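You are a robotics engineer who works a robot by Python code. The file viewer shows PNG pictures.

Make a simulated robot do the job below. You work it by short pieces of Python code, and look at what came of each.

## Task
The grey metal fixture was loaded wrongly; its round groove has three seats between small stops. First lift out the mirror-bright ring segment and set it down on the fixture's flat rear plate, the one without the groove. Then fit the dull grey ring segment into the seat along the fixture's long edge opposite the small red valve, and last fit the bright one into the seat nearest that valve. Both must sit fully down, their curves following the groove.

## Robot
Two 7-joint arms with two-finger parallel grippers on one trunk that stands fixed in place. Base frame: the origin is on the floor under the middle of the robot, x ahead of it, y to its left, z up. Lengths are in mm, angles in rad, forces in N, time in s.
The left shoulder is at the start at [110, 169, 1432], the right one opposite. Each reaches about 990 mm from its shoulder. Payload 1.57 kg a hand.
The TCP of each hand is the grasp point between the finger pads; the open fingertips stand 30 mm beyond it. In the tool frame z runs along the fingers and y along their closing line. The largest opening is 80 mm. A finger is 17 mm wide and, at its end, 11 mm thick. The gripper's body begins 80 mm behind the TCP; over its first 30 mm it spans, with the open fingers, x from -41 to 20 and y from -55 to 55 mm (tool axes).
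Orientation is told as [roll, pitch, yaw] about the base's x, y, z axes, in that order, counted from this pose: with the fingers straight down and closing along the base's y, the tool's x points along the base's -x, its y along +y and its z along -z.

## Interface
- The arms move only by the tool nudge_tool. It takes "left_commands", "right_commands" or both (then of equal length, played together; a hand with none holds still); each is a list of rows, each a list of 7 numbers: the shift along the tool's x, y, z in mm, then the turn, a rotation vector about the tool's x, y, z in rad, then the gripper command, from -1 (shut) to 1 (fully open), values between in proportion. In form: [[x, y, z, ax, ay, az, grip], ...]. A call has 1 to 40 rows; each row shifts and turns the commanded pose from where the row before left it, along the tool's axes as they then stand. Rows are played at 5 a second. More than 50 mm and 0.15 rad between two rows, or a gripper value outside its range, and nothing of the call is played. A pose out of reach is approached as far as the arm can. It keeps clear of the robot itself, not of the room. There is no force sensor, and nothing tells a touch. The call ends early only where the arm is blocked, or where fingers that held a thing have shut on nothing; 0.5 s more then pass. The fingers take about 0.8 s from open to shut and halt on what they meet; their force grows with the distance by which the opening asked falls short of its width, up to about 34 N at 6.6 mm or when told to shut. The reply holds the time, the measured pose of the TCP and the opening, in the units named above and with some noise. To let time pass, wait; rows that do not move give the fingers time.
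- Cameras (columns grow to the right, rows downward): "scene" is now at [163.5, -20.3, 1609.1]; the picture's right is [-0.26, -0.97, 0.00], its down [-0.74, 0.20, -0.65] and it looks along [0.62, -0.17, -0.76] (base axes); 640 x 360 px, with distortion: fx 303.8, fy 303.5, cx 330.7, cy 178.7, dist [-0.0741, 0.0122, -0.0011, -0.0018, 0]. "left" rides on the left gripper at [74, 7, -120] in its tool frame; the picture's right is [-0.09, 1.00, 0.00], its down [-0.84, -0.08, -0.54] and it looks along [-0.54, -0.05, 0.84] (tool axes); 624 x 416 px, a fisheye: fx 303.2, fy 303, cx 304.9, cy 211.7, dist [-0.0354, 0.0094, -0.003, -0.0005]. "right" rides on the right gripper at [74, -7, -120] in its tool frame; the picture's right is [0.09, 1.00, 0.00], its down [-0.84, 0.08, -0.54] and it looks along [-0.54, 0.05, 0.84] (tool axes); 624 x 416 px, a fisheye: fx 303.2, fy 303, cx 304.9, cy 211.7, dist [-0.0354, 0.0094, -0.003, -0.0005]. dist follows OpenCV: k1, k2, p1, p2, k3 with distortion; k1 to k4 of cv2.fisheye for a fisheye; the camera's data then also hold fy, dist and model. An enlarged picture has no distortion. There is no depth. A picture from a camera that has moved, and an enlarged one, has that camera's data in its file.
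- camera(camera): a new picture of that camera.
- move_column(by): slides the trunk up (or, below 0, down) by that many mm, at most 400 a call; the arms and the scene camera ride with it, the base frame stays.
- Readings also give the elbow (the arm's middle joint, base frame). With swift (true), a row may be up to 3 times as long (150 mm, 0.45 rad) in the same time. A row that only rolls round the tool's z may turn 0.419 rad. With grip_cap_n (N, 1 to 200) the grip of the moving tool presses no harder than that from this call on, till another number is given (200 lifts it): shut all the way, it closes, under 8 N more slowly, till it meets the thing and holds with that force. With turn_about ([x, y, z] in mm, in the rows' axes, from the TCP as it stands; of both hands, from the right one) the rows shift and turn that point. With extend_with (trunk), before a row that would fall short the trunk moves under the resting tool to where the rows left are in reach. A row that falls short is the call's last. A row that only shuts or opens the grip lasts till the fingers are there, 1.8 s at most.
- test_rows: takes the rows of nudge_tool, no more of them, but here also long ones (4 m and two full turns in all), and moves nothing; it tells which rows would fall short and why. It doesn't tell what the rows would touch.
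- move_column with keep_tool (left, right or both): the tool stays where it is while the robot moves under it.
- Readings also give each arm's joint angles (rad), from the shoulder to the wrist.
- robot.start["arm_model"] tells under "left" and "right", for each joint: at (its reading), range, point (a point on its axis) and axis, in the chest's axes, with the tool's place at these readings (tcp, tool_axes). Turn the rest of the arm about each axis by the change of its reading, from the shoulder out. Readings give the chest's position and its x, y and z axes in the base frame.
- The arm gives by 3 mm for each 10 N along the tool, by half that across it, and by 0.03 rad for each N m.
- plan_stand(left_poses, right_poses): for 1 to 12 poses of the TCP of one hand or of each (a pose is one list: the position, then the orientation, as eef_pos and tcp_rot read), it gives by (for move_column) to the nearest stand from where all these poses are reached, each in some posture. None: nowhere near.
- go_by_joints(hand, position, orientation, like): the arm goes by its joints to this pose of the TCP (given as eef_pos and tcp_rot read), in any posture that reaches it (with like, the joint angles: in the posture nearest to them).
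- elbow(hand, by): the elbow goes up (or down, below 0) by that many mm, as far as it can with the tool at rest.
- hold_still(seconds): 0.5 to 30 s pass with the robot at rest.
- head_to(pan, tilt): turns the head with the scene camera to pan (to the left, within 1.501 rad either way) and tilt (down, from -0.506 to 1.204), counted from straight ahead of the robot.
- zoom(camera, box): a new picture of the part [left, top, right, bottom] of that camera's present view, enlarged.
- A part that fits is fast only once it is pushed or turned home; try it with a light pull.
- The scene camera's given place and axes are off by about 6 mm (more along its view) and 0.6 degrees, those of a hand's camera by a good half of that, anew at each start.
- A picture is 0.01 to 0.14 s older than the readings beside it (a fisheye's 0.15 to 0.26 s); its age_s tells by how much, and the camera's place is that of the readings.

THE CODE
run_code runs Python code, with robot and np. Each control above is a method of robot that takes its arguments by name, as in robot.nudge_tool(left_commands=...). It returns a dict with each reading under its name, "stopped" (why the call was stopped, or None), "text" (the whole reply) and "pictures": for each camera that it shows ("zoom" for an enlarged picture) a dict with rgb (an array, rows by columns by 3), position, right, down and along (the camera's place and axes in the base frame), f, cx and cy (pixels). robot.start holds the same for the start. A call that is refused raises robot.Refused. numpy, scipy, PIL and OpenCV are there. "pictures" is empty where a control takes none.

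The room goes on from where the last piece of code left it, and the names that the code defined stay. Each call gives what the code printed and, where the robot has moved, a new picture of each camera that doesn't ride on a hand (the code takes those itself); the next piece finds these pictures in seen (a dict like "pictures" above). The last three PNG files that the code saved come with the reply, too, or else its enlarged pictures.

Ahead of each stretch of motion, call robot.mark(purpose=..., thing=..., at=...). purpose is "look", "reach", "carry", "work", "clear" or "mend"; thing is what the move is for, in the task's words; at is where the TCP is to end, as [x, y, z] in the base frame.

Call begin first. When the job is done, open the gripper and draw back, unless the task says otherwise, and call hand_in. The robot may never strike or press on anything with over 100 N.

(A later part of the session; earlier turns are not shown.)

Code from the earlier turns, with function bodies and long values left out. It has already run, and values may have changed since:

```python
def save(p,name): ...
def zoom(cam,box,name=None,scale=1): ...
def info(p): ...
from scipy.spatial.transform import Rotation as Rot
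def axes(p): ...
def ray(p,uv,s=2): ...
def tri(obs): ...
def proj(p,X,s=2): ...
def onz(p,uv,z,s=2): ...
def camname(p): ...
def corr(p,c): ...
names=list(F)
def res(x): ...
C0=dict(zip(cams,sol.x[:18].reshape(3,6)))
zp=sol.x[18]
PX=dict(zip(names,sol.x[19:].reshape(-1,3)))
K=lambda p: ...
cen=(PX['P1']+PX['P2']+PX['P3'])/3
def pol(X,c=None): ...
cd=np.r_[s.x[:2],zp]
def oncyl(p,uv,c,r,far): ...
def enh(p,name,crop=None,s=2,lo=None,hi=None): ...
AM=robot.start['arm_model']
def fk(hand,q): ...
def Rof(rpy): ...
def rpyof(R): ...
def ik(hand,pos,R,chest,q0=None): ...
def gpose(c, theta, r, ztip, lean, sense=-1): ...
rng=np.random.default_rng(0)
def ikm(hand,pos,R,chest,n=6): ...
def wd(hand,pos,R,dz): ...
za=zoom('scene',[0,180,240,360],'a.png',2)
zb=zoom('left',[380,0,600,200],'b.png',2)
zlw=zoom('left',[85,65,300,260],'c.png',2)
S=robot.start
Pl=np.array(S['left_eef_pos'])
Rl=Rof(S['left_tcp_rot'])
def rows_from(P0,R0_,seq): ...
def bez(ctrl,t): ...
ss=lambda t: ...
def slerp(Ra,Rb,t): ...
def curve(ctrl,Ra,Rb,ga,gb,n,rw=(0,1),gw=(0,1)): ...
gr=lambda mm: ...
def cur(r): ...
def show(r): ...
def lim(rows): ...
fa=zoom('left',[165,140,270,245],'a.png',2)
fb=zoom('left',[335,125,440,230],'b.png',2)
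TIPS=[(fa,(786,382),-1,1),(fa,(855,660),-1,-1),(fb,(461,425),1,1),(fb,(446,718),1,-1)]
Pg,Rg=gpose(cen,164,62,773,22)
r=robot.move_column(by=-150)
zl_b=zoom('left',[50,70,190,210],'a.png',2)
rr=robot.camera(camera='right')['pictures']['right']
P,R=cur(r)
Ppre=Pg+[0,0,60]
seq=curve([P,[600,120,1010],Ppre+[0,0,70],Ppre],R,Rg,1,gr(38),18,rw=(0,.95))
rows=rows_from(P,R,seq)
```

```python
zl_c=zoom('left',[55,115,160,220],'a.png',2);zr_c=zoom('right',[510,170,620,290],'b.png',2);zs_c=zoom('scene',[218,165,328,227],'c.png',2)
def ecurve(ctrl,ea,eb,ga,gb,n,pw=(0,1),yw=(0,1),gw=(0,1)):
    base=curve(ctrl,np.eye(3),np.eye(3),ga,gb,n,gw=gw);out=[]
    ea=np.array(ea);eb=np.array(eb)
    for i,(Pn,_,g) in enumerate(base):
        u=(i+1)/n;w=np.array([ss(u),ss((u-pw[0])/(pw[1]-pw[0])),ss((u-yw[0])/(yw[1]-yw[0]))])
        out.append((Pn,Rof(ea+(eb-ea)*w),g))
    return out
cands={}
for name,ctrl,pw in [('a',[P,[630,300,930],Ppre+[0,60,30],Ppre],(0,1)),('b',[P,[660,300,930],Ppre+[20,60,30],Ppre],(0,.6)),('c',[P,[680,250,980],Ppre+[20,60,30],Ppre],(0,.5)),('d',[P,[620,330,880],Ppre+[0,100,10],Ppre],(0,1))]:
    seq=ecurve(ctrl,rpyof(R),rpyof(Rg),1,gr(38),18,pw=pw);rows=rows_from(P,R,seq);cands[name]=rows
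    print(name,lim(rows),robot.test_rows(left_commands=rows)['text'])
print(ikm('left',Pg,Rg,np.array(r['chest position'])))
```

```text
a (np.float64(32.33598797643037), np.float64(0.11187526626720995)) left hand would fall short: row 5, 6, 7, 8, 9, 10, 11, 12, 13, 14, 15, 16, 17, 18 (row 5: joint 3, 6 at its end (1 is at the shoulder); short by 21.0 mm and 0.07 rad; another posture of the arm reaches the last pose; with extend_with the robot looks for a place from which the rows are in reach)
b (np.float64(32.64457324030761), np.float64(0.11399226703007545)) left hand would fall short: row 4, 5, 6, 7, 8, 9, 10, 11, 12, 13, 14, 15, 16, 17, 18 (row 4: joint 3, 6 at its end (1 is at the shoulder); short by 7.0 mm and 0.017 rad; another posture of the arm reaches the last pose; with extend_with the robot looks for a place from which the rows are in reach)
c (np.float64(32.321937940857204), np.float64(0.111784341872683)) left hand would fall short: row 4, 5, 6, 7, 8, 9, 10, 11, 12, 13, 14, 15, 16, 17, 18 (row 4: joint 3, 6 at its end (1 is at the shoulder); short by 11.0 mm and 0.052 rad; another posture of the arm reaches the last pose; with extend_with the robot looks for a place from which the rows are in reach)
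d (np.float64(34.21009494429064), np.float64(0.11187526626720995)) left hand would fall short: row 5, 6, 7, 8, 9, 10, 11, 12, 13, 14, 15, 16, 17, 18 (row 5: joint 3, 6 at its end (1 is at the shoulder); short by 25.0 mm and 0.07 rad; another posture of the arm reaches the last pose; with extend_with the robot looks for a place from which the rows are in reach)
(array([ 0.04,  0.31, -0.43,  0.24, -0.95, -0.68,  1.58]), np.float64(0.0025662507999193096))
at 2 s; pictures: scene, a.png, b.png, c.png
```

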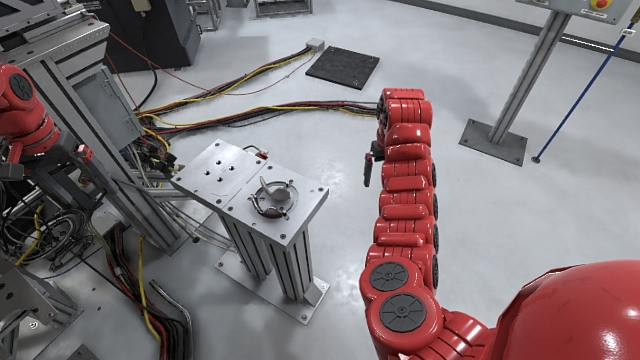

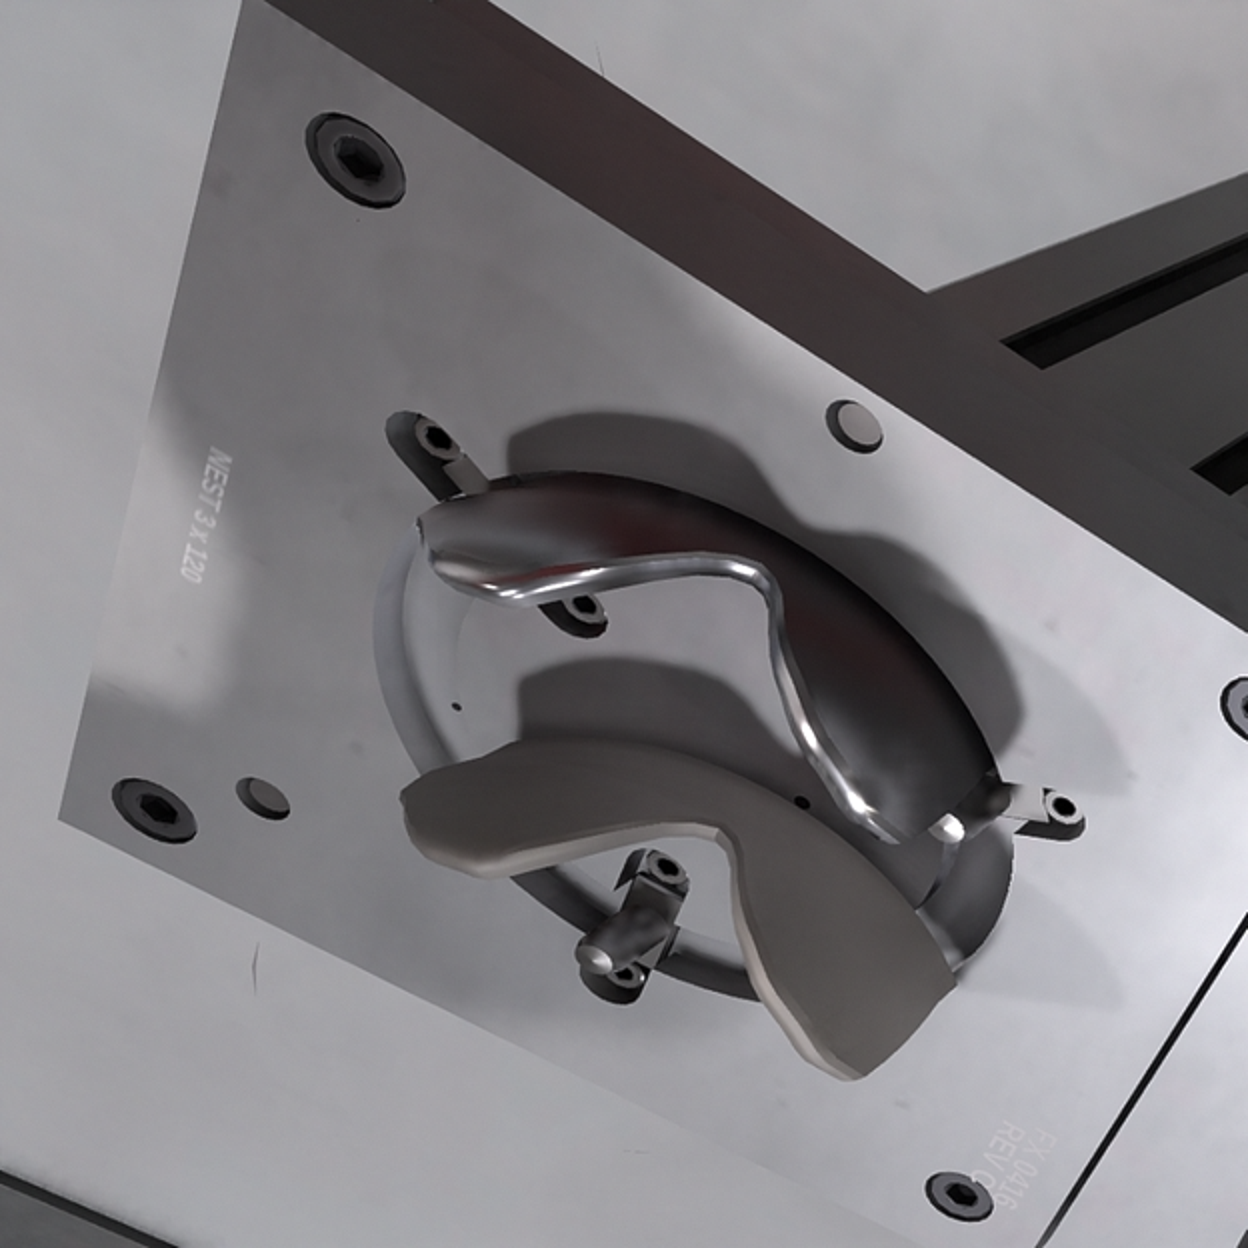

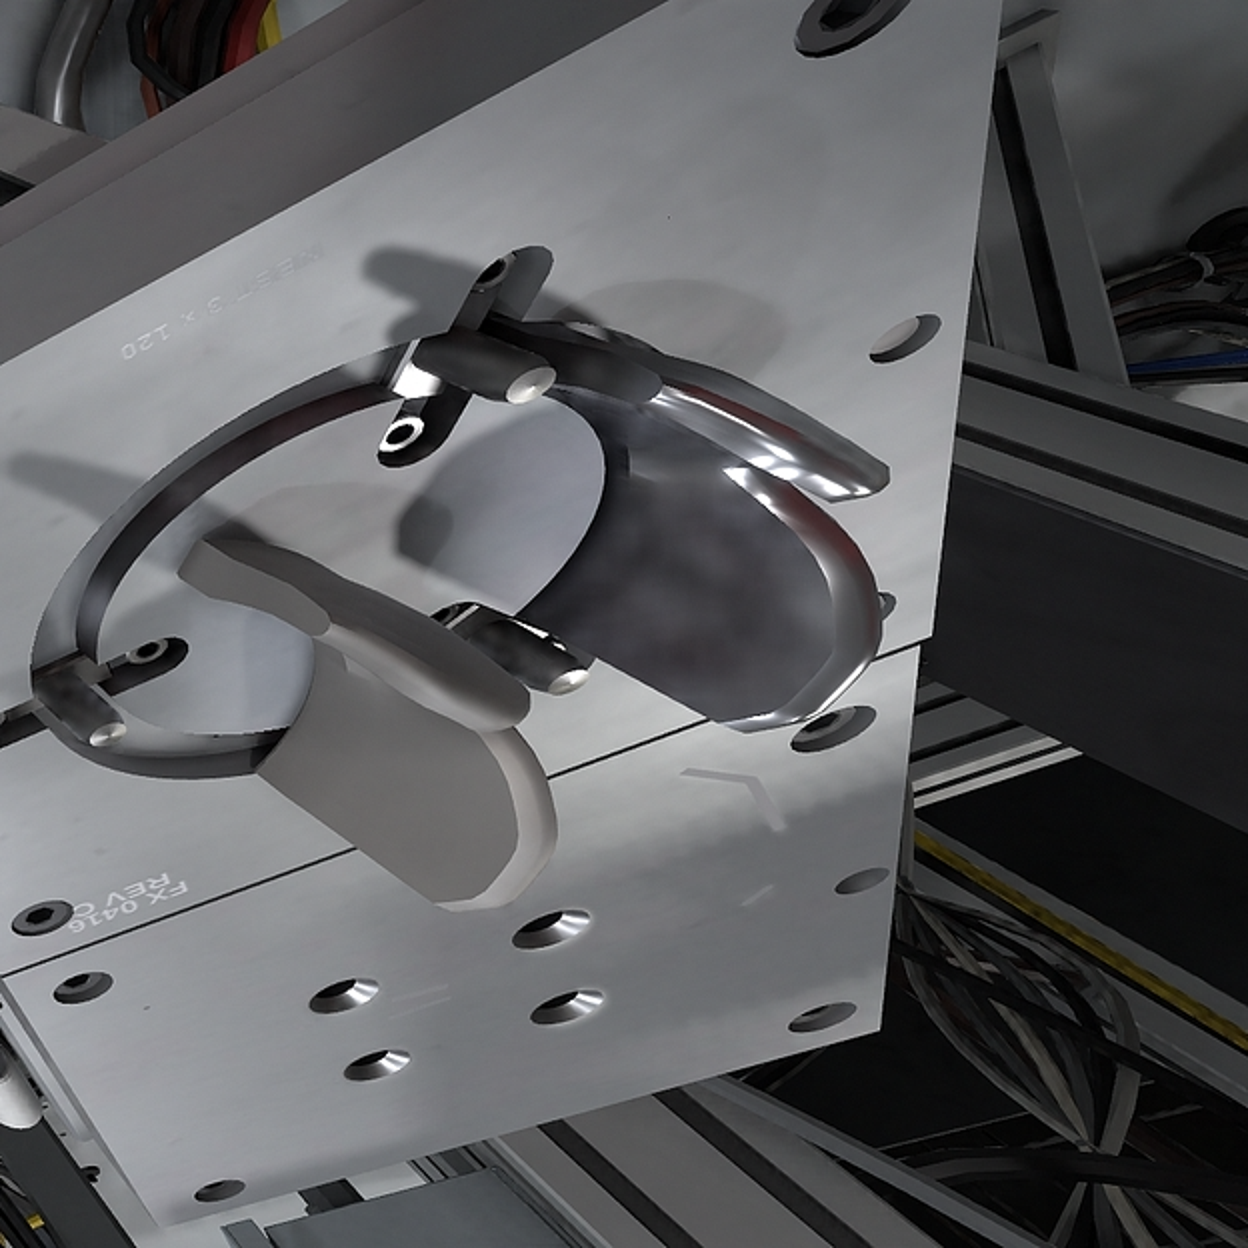

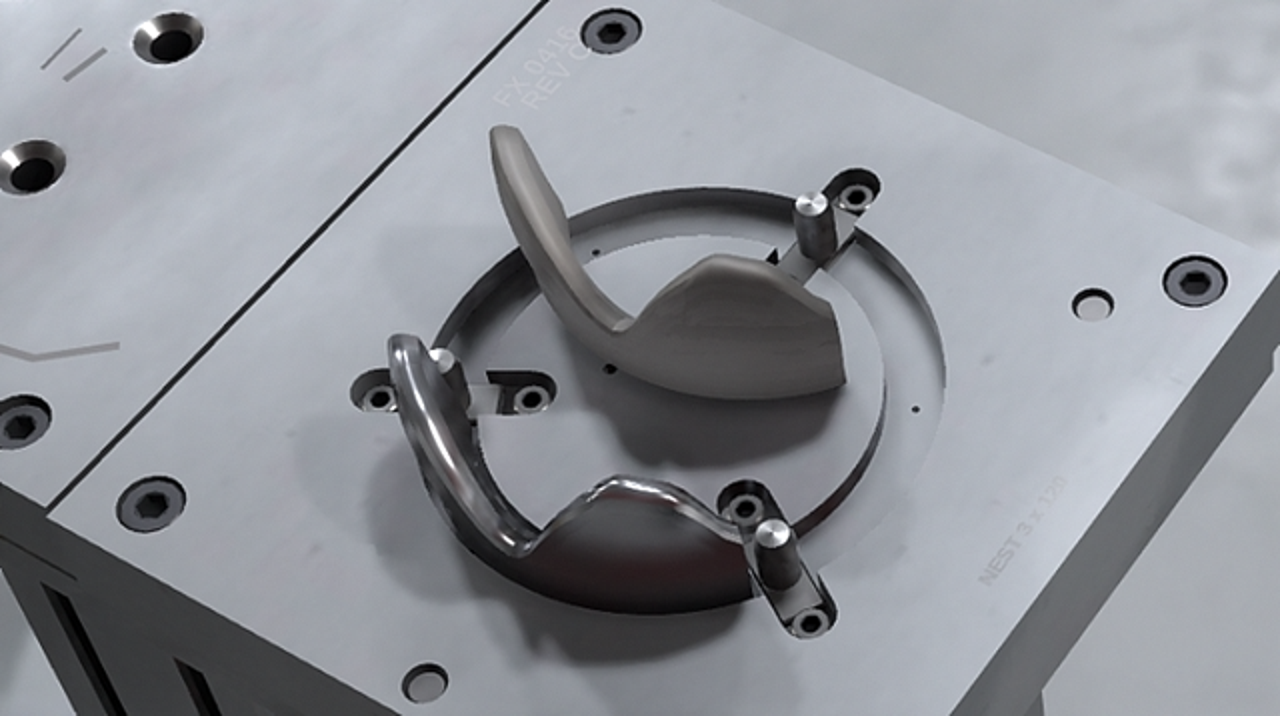

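```python
from scipy.optimize import minimize
chest=np.array(r['chest position'])
def best_margin(hand,pos,R,chest,q0=None,n=4):
    m=AM[hand];lo,hi=np.array(m['range']).T;sc=np.linalg.norm(m['axis'],axis=1);out=[]
    for i in range(n):
        qs=np.array(q0) if (q0 is not None and i==0) else rng.uniform(lo,hi)*.6
        def eq(x):
            p,Rq,_=fk(hand,x[:7]);return np.r_[(p+chest-pos)/300,Rot.from_matrix(Rq@R.T).as_rotvec()]
        s=minimize(lambda x:-x[7],np.r_[qs,0],constraints=[{'type':'eq','fun':eq},{'type':'ineq','fun':lambda x:np.r_[(x[:7]-lo)*sc-x[7],(hi-x[:7])*sc-x[7]]}],method='SLSQP',options={'maxiter':60})
        if np.abs(eq(s.x)).max()<2e-3: out.append(s.x)
    return max(out,key=lambda x:x[7]) if out else None
q=np.array(r['left_joint angles'])
print(fk('left',q)[0]+chest,fk('left',q)[2]+chest)
print(fk('left',np.zeros(7))[2])
for lean in [0,12,22,30]:
  G={'b1':gpose(cen,164,62,773,lean),'b1up':gpose(cen,164,62,833,lean),'rear':gpose([760,100],90,62,781,lean),'rearup':gpose([760,100],90,62,840,lean),'dull2':gpose(cd,105,62,780,lean),'seat1h2':gpose(cen,105,62,772,lean),'seat2':gpose(cen,44,62,773,lean)}
  for k,(Pp,Rp) in G.items(): print(lean,k,best_margin('left',Pp,Rp,chest,[.3,.35,-.4,.2,0,-.6,0],2))
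```

```text
[ 617.13  349.42 1029.82] [[ 110.    168.6  1283.2 ]
 [ 143.53  252.51 1136.6 ]
 [ 206.98  335.13 1175.46]
 [ 425.01  351.34 1244.37]
 [ 475.21  350.9  1272.44]
 [ 616.51  349.69 1244.82]
 [ 616.75  349.59 1184.82]]
[[ 105.4   168.7    86.  ]
 [ 195.99  168.7   -60.46]
 [ 196.4   139.84 -167.83]
 [ 226.71  140.02 -395.05]
 [ 226.87  139.96 -452.57]
 [ 134.05  140.02 -562.63]
 [ 134.32  140.04 -622.63]]
0 b1 [ 0.47  0.33 -0.56  0.17 -0.54 -0.64  1.67  0.13]
0 b1up [ 0.39  0.53 -0.46 -0.01  0.03 -0.51  1.83  0.33]
0 rear None
0 rearup None
0 dull2 None
0 seat1h2 [ 0.16  0.47 -0.23  0.02 -0.07 -0.51  0.55  0.52]
0 seat2 None
12 b1 [ 0.15  0.48 -0.38 -0.03 -0.28 -0.48  1.95  0.49]
12 b1up [ 0.26  0.53 -0.46 -0.02 -0.17 -0.53  1.95  0.34]
12 rear [ 0.27  0.45 -0.18  0.07 -0.09 -0.49  0.07  0.58]
12 rearup [ 0.43  0.49 -0.3   0.07 -0.09 -0.52  0.15  0.47]
12 dull2 [-0.04  0.45 -0.14  0.07 -0.17 -0.49  0.58  0.57]
12 seat1h2 [ 0.4   0.27 -0.55  0.27 -0.85 -0.63  0.34  0.16]
12 seat2 [ 3.56e-03  4.13e-01 -6.52e-02  1.49e-01  9.16e-02 -5.59e-01 -6.69e-01 -2.94e+10]
22 b1 [ 0.01  0.47 -0.35 -0.03 -0.45 -0.51  2.04  0.52]
22 b1up [ 0.13  0.52 -0.44 -0.02 -0.35 -0.55  2.04  0.38]
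22 rear [ 0.66  0.4  -0.37 -0.14  2.49  0.13 -2.58  0.37]
22 rearup [ 0.61  0.33 -0.52  0.27 -0.61 -0.61 -0.05  0.21]
22 dull2 [-0.66  0.42  0.29  0.09  0.03 -0.45  0.38  0.67]
22 seat1h2 [ 0.22  0.22 -0.51  0.37 -1.02 -0.6   0.12  0.23]
22 seat2 [ 0.48  0.35 -0.4   0.18 -0.14 -0.53 -0.64  0.46]
30 b1 [ 0.07  0.35 -0.28 -0.05  2.29  0.4  -0.96  0.57]
30 b1up [-0.05  0.51 -0.36 -0.04 -0.48 -0.55  2.09  0.4 ]
30 rear [ 0.49  0.24 -0.45  0.35 -0.64 -0.56 -0.27  0.36]
30 rearup [ 0.52  0.27 -0.52  0.36 -0.74 -0.61 -0.28  0.22]
30 dull2 [ 0.13  0.27 -0.43  0.31 -0.88 -0.55  0.36  0.4 ]
30 seat1h2 [ 0.1   0.2  -0.47  0.42 -1.03 -0.57  0.03  0.32]
30 seat2 [ 0.55  0.27 -0.45  0.27 -0.22 -0.56 -0.8   0.36]
at 2 s; pictures: none, as the robot has not moved
```

```python
def jpath(qa,qb,Pa,Ra,Pb,Rb,ga,gb,n):
    pa,ra,_=fk('left',qa);pb,rb,_=fk('left',qb);out=[]
    for i in range(1,n+1):
        t=ss(i/n);p,rq,_=fk('left',qa+(qb-qa)*t)
        out.append((p+(Pa-pa)*(1-t)+(Pb-pb)*t,slerp(Ra@ra.T,Rb@rb.T,t)@rq,ga+(gb-ga)*i/n))
    return out
for lean in [15,18,22]:
    Pg,Rg=gpose(cen,164,62,773,lean);Ppre=Pg+[0,0,55]
    qb=best_margin('left',Ppre,Rg,chest,[.2,.5,-.45,0,-.2,-.53,2],1)[:7]
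    seq=jpath(q,qb,P,R,Ppre,Rg,1,gr(38),18);rows=rows_from(P,R,seq)
    print(lean,qb,lim(rows),robot.test_rows(left_commands=rows)['text'])
print(np.array([np.r_[s[0],rpyof(s[1])] for s in seq]))
```

```text
15 [ 0.21  0.53 -0.45 -0.02 -0.23 -0.53  1.98] (np.float64(32.865071764606284), np.float64(0.11307648699729128)) every row is in reach
18 [ 0.18  0.52 -0.44 -0.02 -0.29 -0.54  2.01] (np.float64(32.99475014988012), np.float64(0.11464932514683329)) every row is in reach
22 [ 0.12  0.51 -0.43 -0.02 -0.36 -0.55  2.04] (np.float64(33.17716644372375), np.float64(0.116980716875035)) every row is in reach
[[ 622.68  348.1  1023.64   -0.      0.      0.02]
 [ 627.3   340.31 1019.71    0.      0.      0.06]
 [ 634.1   327.86 1013.42    0.01    0.01    0.12]
 [ 642.18  311.12 1004.97    0.02    0.01    0.2 ]
 [ 650.59  290.5   994.56    0.04    0.      0.3 ]
 [ 658.41  266.54  982.47    0.06   -0.01    0.4 ]
 [ 664.86  239.88  969.06    0.08   -0.02    0.51]
 [ 669.32  211.3   954.75    0.1    -0.05    0.62]
 [ 671.47  181.68  940.      0.12   -0.08    0.73]
 [ 671.21  151.94  925.3     0.13   -0.13    0.84]
 [ 668.74  122.97  911.14    0.13   -0.18    0.93]
 [ 664.46   95.65  897.93    0.12   -0.23    1.02]
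 [ 658.95   70.74  886.05    0.1    -0.27    1.09]
 [ 652.87   48.95  875.79    0.08   -0.31    1.16]
 [ 646.97   30.92  867.41    0.05   -0.34    1.21]
 [ 641.98   17.28  861.14    0.02   -0.37    1.26]
 [ 638.58    8.63  857.19    0.01   -0.38    1.28]
 [ 637.34    5.6   855.82   -0.     -0.38    1.29]]
at 2 s; pictures: scene
```

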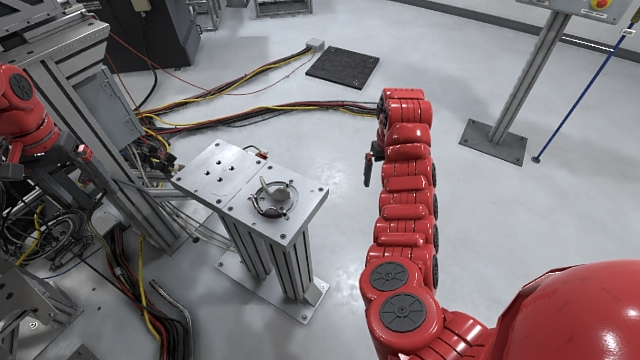

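```python
crear=np.array([767,88.4,zp])
for lean in [16,20]:
    Pg,Rg=gpose(cen,164,62,773,lean);Ppre=Pg+[0,0,55]
    qb=best_margin('left',Ppre,Rg,chest,[.2,.5,-.45,0,-.2,-.53,2],1)[:7]
    seq=jpath(q,qb,P,R,Ppre,Rg,1,gr(38),10)
    def trip(c,th,z,h=55): return [(*gpose(c,th,62,z+h,lean),0),(*gpose(c,th,62,z,lean),0),(*gpose(c,th,62,z+h,lean),0)]
    seq+=trip(cen,164,773)[1:]+trip(crear,84,781)+trip(cd,105,780)+trip(cen,105,772)+trip(crear,84,781)+trip(cen,44,773)
    print(lean,len(seq),robot.test_rows(left_commands=rows_from(P,R,seq))['text'])
```

```text
16 27 left hand would fall short: row 19, 20, 21, 22 (row 19: joint 2, 3 at its end (1 is at the shoulder); short by 23.0 mm and 0.0 rad; another posture of the arm reaches the last pose; with extend_with the robot looks for a place from which the rows are in reach)
20 27 left hand would fall short: row 19, 20, 21, 22 (row 19: joint 2, 3 at its end (1 is at the shoulder); short by 41.0 mm and 0.0 rad; another posture of the arm reaches the last pose; with extend_with the robot looks for a place from which the rows are in reach)
at 2 s; pictures: scene
```

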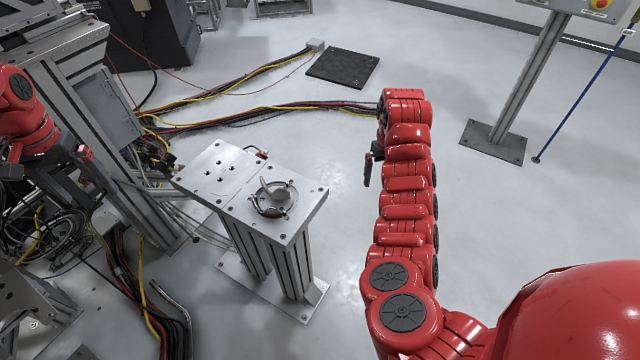

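```python
def trip(c,th,z,lean,h=55,h2=None): return [(*gpose(c,th,62,z+h,lean),0),(*gpose(c,th,62,z,lean),0),(*gpose(c,th,62,z+(h2 or h),lean),0)]
for lean,l2 in [(16,6),(16,9),(16,12),(13,9),(10,9)]:
    Pg,Rg=gpose(cen,164,62,773,lean);Ppre=Pg+[0,0,55]
    qb=best_margin('left',Ppre,Rg,chest,[.2,.5,-.45,0,-.2,-.53,2],1)[:7]
    seq=jpath(q,qb,P,R,Ppre,Rg,1,gr(38),10)
    seq+=trip(cen,164,773,lean)[1:]+trip(crear,84,781,lean)+trip(cd,105,780,l2,55,25)+trip(cen,105,772,l2,33,50)+trip(crear,84,781,lean)+trip(cen,44,773,lean)
    print(lean,l2,len(seq),robot.test_rows(left_commands=rows_from(P,R,seq))['text'])
```

```text
16 6 27 left hand would fall short: row 17 (row 17: the arm can't take that pose from this posture; short by 10.0 mm and 0.0 rad; another posture of the arm reaches the last pose; with extend_with the robot looks for a place from which the rows are in reach)
16 9 27 every row is in reach
16 12 27 left hand would fall short: row 21 (row 21: joint 2, 3 at its end (1 is at the shoulder); short by 13.0 mm and 0.0 rad; another posture of the arm reaches the last pose; with extend_with the robot looks for a place from which the rows are in reach)
13 9 27 every row is in reach
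10 9 27 every row is in reach
at 2 s; pictures: scene
```

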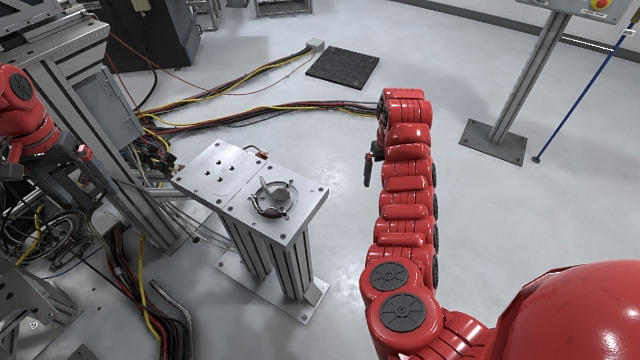

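```python
lean=14
Pg,Rg=gpose(cen,164,62,773,lean);Ppre=Pg+[0,0,50]
qb=best_margin('left',Ppre,Rg,chest,[.2,.5,-.45,0,-.2,-.53,2],1)[:7]
seq=jpath(q,qb,P,R,Ppre,Rg,1,gr(34),17);rows=rows_from(P,R,seq)
t=robot.test_rows(left_commands=rows)['text'];print(lim(rows),t)
if t.startswith('every'):
    robot.mark(purpose='reach',thing='mirror-bright ring segment',at=[float(v) for v in Pg])
    r=robot.nudge_tool(left_commands=rows);show(r);r_pre=r
    print(Ppre,np.round(rpyof(Rg),4).tolist())
    CP,CR,CG=Ppre,Rg,gr(34)
    f=robot.camera(camera='left');save(f['pictures']['left'],'a.png');print(f['text'])
    w1=zoom('left',[150,60,470,330],'b.png',2);info(w1)
    n1=zoom('left',[235,100,365,230],'c.png',2);info(n1)
```

```text
(np.float64(35.06294048169371), np.float64(0.11961137149611077)) every row is in reach
{'stopped': None, 'time_s': 6.9, 'left_eef_pos': [637.5, 10.7, 849.9], 'left_tcp_rot': [-0.003, -0.249, 1.288], 'left_opening': 34.2, 'left_joint angles': [0.452, 0.552, -0.586, -0.002, -0.154, -0.565, 1.993], 'left_elbow': [466.2, 68.1, 1135.8], 'right_eef_pos': [647.2, -296.5, 834.2], 'chest position': [3.4, -0.1, 1195.5]}
[638.44   9.42 852.11] [0.0, -0.2443, 1.2915]
taken
{'position': [601.9, -83.5, 949.5], 'right': [-0.9323, 0.3611, 0.0209], 'down': [0.2602, 0.6292, 0.7325], 'along': [0.2513, 0.6883, -0.6805], 'f': 470.7, 'cx': 299.1, 'cy': 350.2, 'age_s': 0.236} (624, 624, 3)
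{'position': [601.9, -83.5, 949.5], 'right': [-0.9323, 0.3611, 0.0209], 'down': [0.2602, 0.6292, 0.7325], 'along': [0.2513, 0.6883, -0.6805], 'f': 1356.0, 'cx': 336.1, 'cy': 539.0, 'age_s': 0.236} (624, 624, 3)
at 7 s; pictures: scene, a.png, b.png, c.png
```

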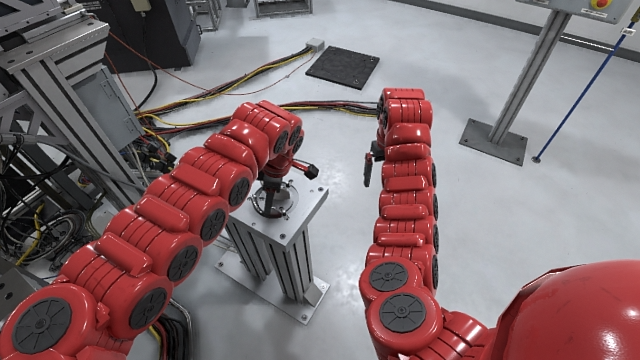

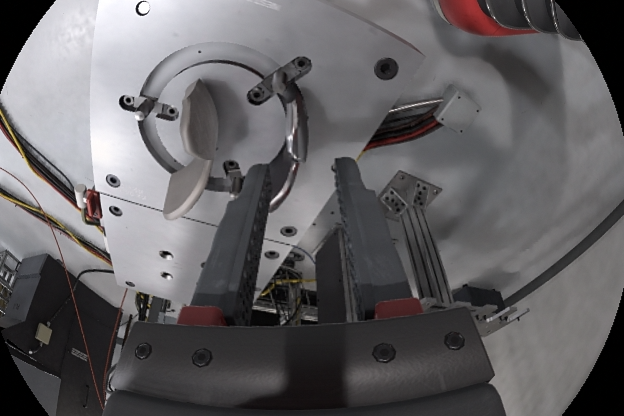

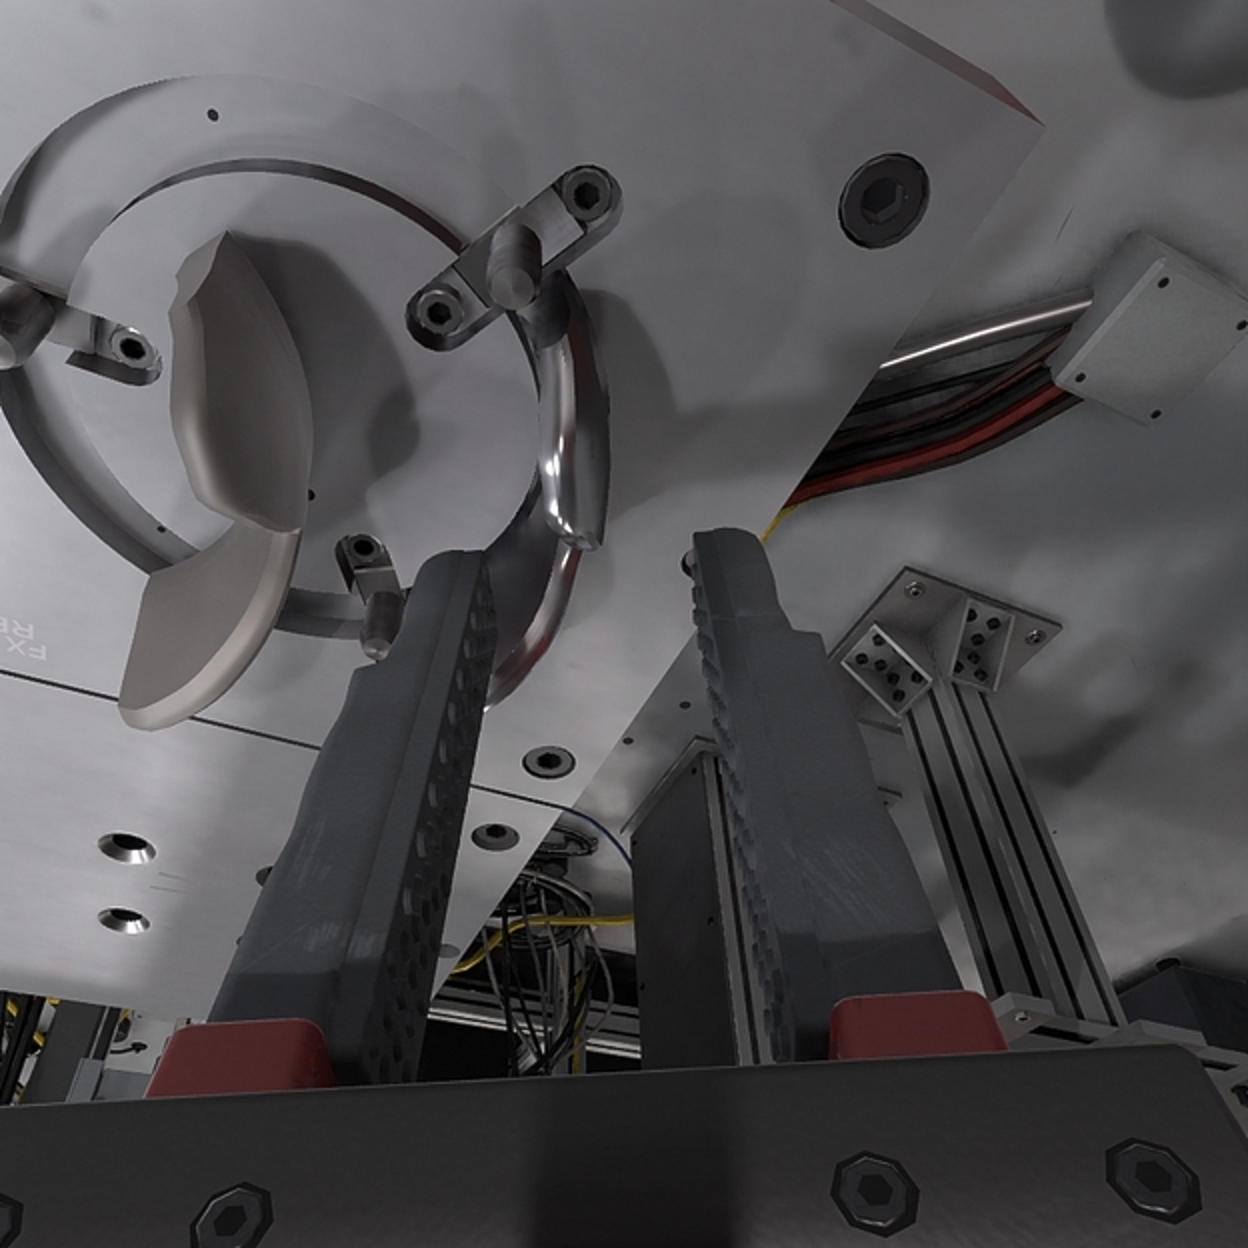

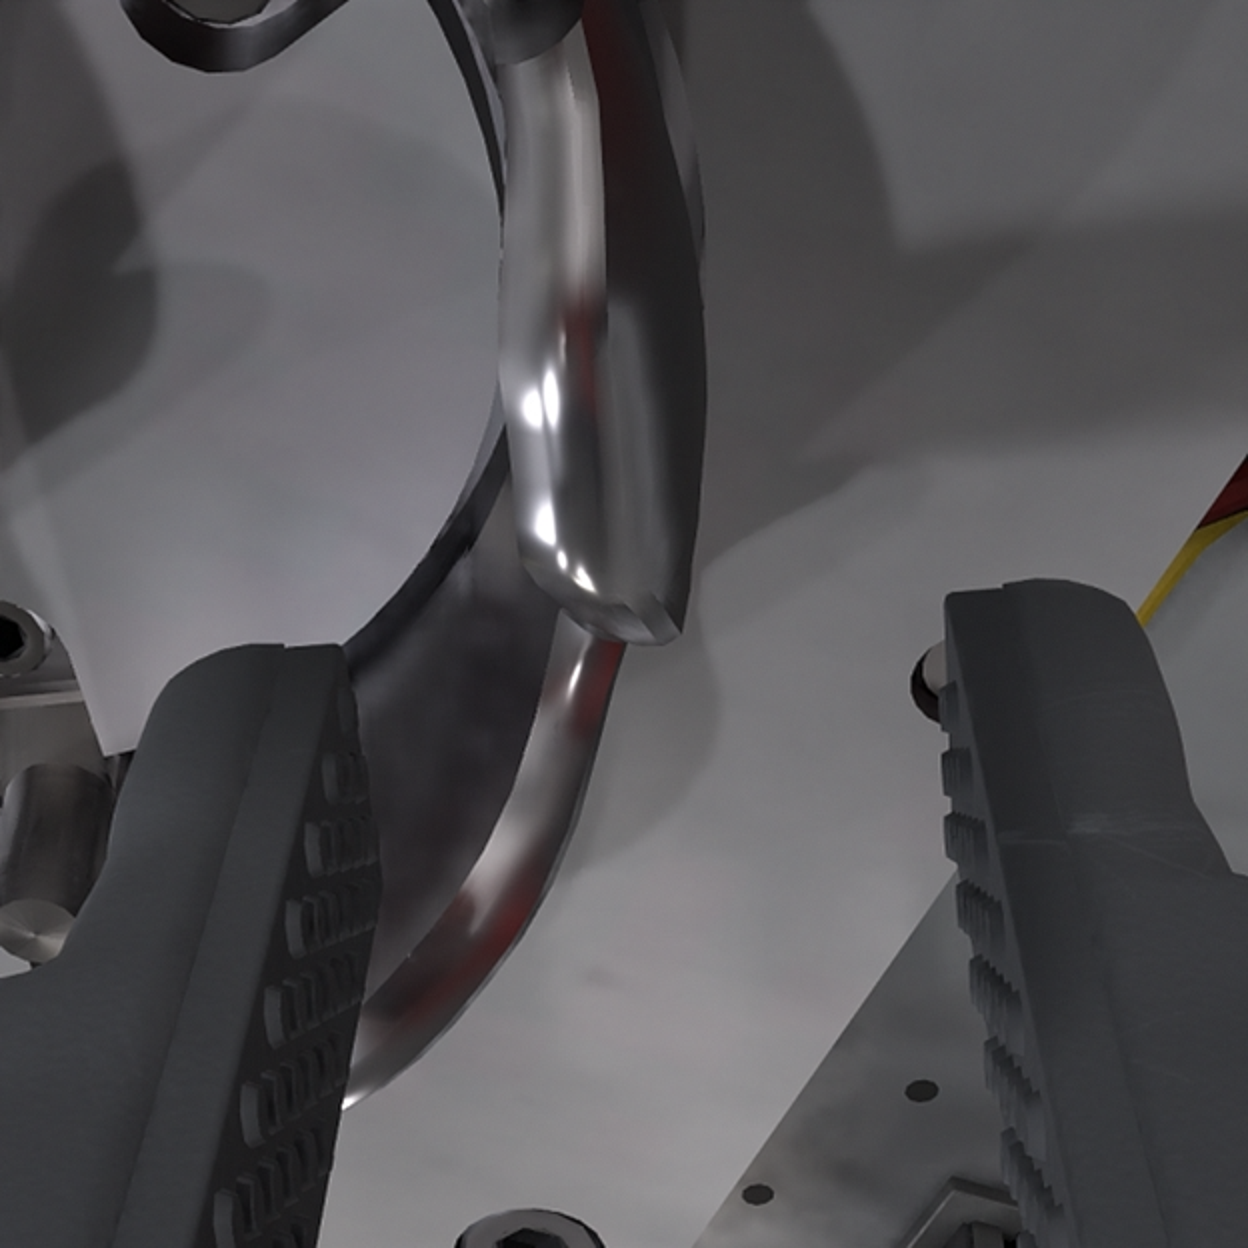

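```python
w2=zoom('left',[95,0,335,240],'a.png',2);info(w2)
n2=zoom('left',[140,70,260,225],'b.png',2);info(n2)
n3=zoom('left',[235,50,345,165],'c.png',2);enh(n3,'c.png',lo=10,hi=170);info(n3)
KL=lambda p:corr(p,C0['left'])
for k in names: print(k,proj(KL(w2),PX[k])[0],proj(KL(w1),PX[k])[0])
```

```text
{'position': [601.9, -83.5, 949.5], 'right': [-0.9323, 0.3611, 0.0209], 'down': [0.2602, 0.6292, 0.7325], 'along': [0.2513, 0.6883, -0.6805], 'f': 496.5, 'cx': 562.1, 'cy': 566.8, 'age_s': 0.236} (624, 624, 3)
{'position': [601.9, -83.5, 949.5], 'right': [-0.9323, 0.3611, 0.0209], 'down': [0.2602, 0.6292, 0.7325], 'along': [0.2513, 0.6883, -0.6805], 'f': 987.0, 'cx': 720.0, 'cy': 574.9, 'age_s': 0.236} (624, 624, 3)
{'position': [601.9, -83.5, 949.5], 'right': [-0.9323, 0.3611, 0.0209], 'down': [0.2602, 0.6292, 0.7325], 'along': [0.2513, 0.6883, -0.6805], 'f': 1368.0, 'cx': 390.7, 'cy': 836.5, 'age_s': 0.236} (624, 624, 3)
A [1406.42  581.76] [865.78 177.26]
B [ 153.22 -140.05] [-322.3  -507.04]
C [367.3 991.7] [-119.35  565.9 ]
D [1060.81 1179.93] [538.13 744.35]
P1 [1018.98  670.42] [498.48 261.31]
P2 [474.58 730.  ] [-17.64 317.8 ]
P3 [ 879.83 1054.99] [366.55 625.9 ]
W1 [1221.24  965.65] [690.22 541.2 ]
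W2 [362.78 156.7 ] [-123.63 -225.71]
d1 [705.31 486.32] [201.1   86.78]
d2 [652.33 930.02] [150.87 507.43]
E [ 384.91 1111.35] [-102.65  679.33]
Fs [1004.8  1260.38] [485.03 820.61]
G [ 443.21 1396.56] [-47.38 949.72]
H [ 883.95 1463.3 ] [ 370.46 1012.99]
h1 [ 780.89 1305.94] [272.75 863.81]
h2 [ 617.   1271.98] [117.38 831.62]
h3 [ 759.   1375.37] [252.   929.63]
h4 [ 613.62 1349.55] [114.17 905.15]
d3 [808.04 893.72] [298.5  473.01]
at 7 s; pictures: a.png, b.png, c.png
```

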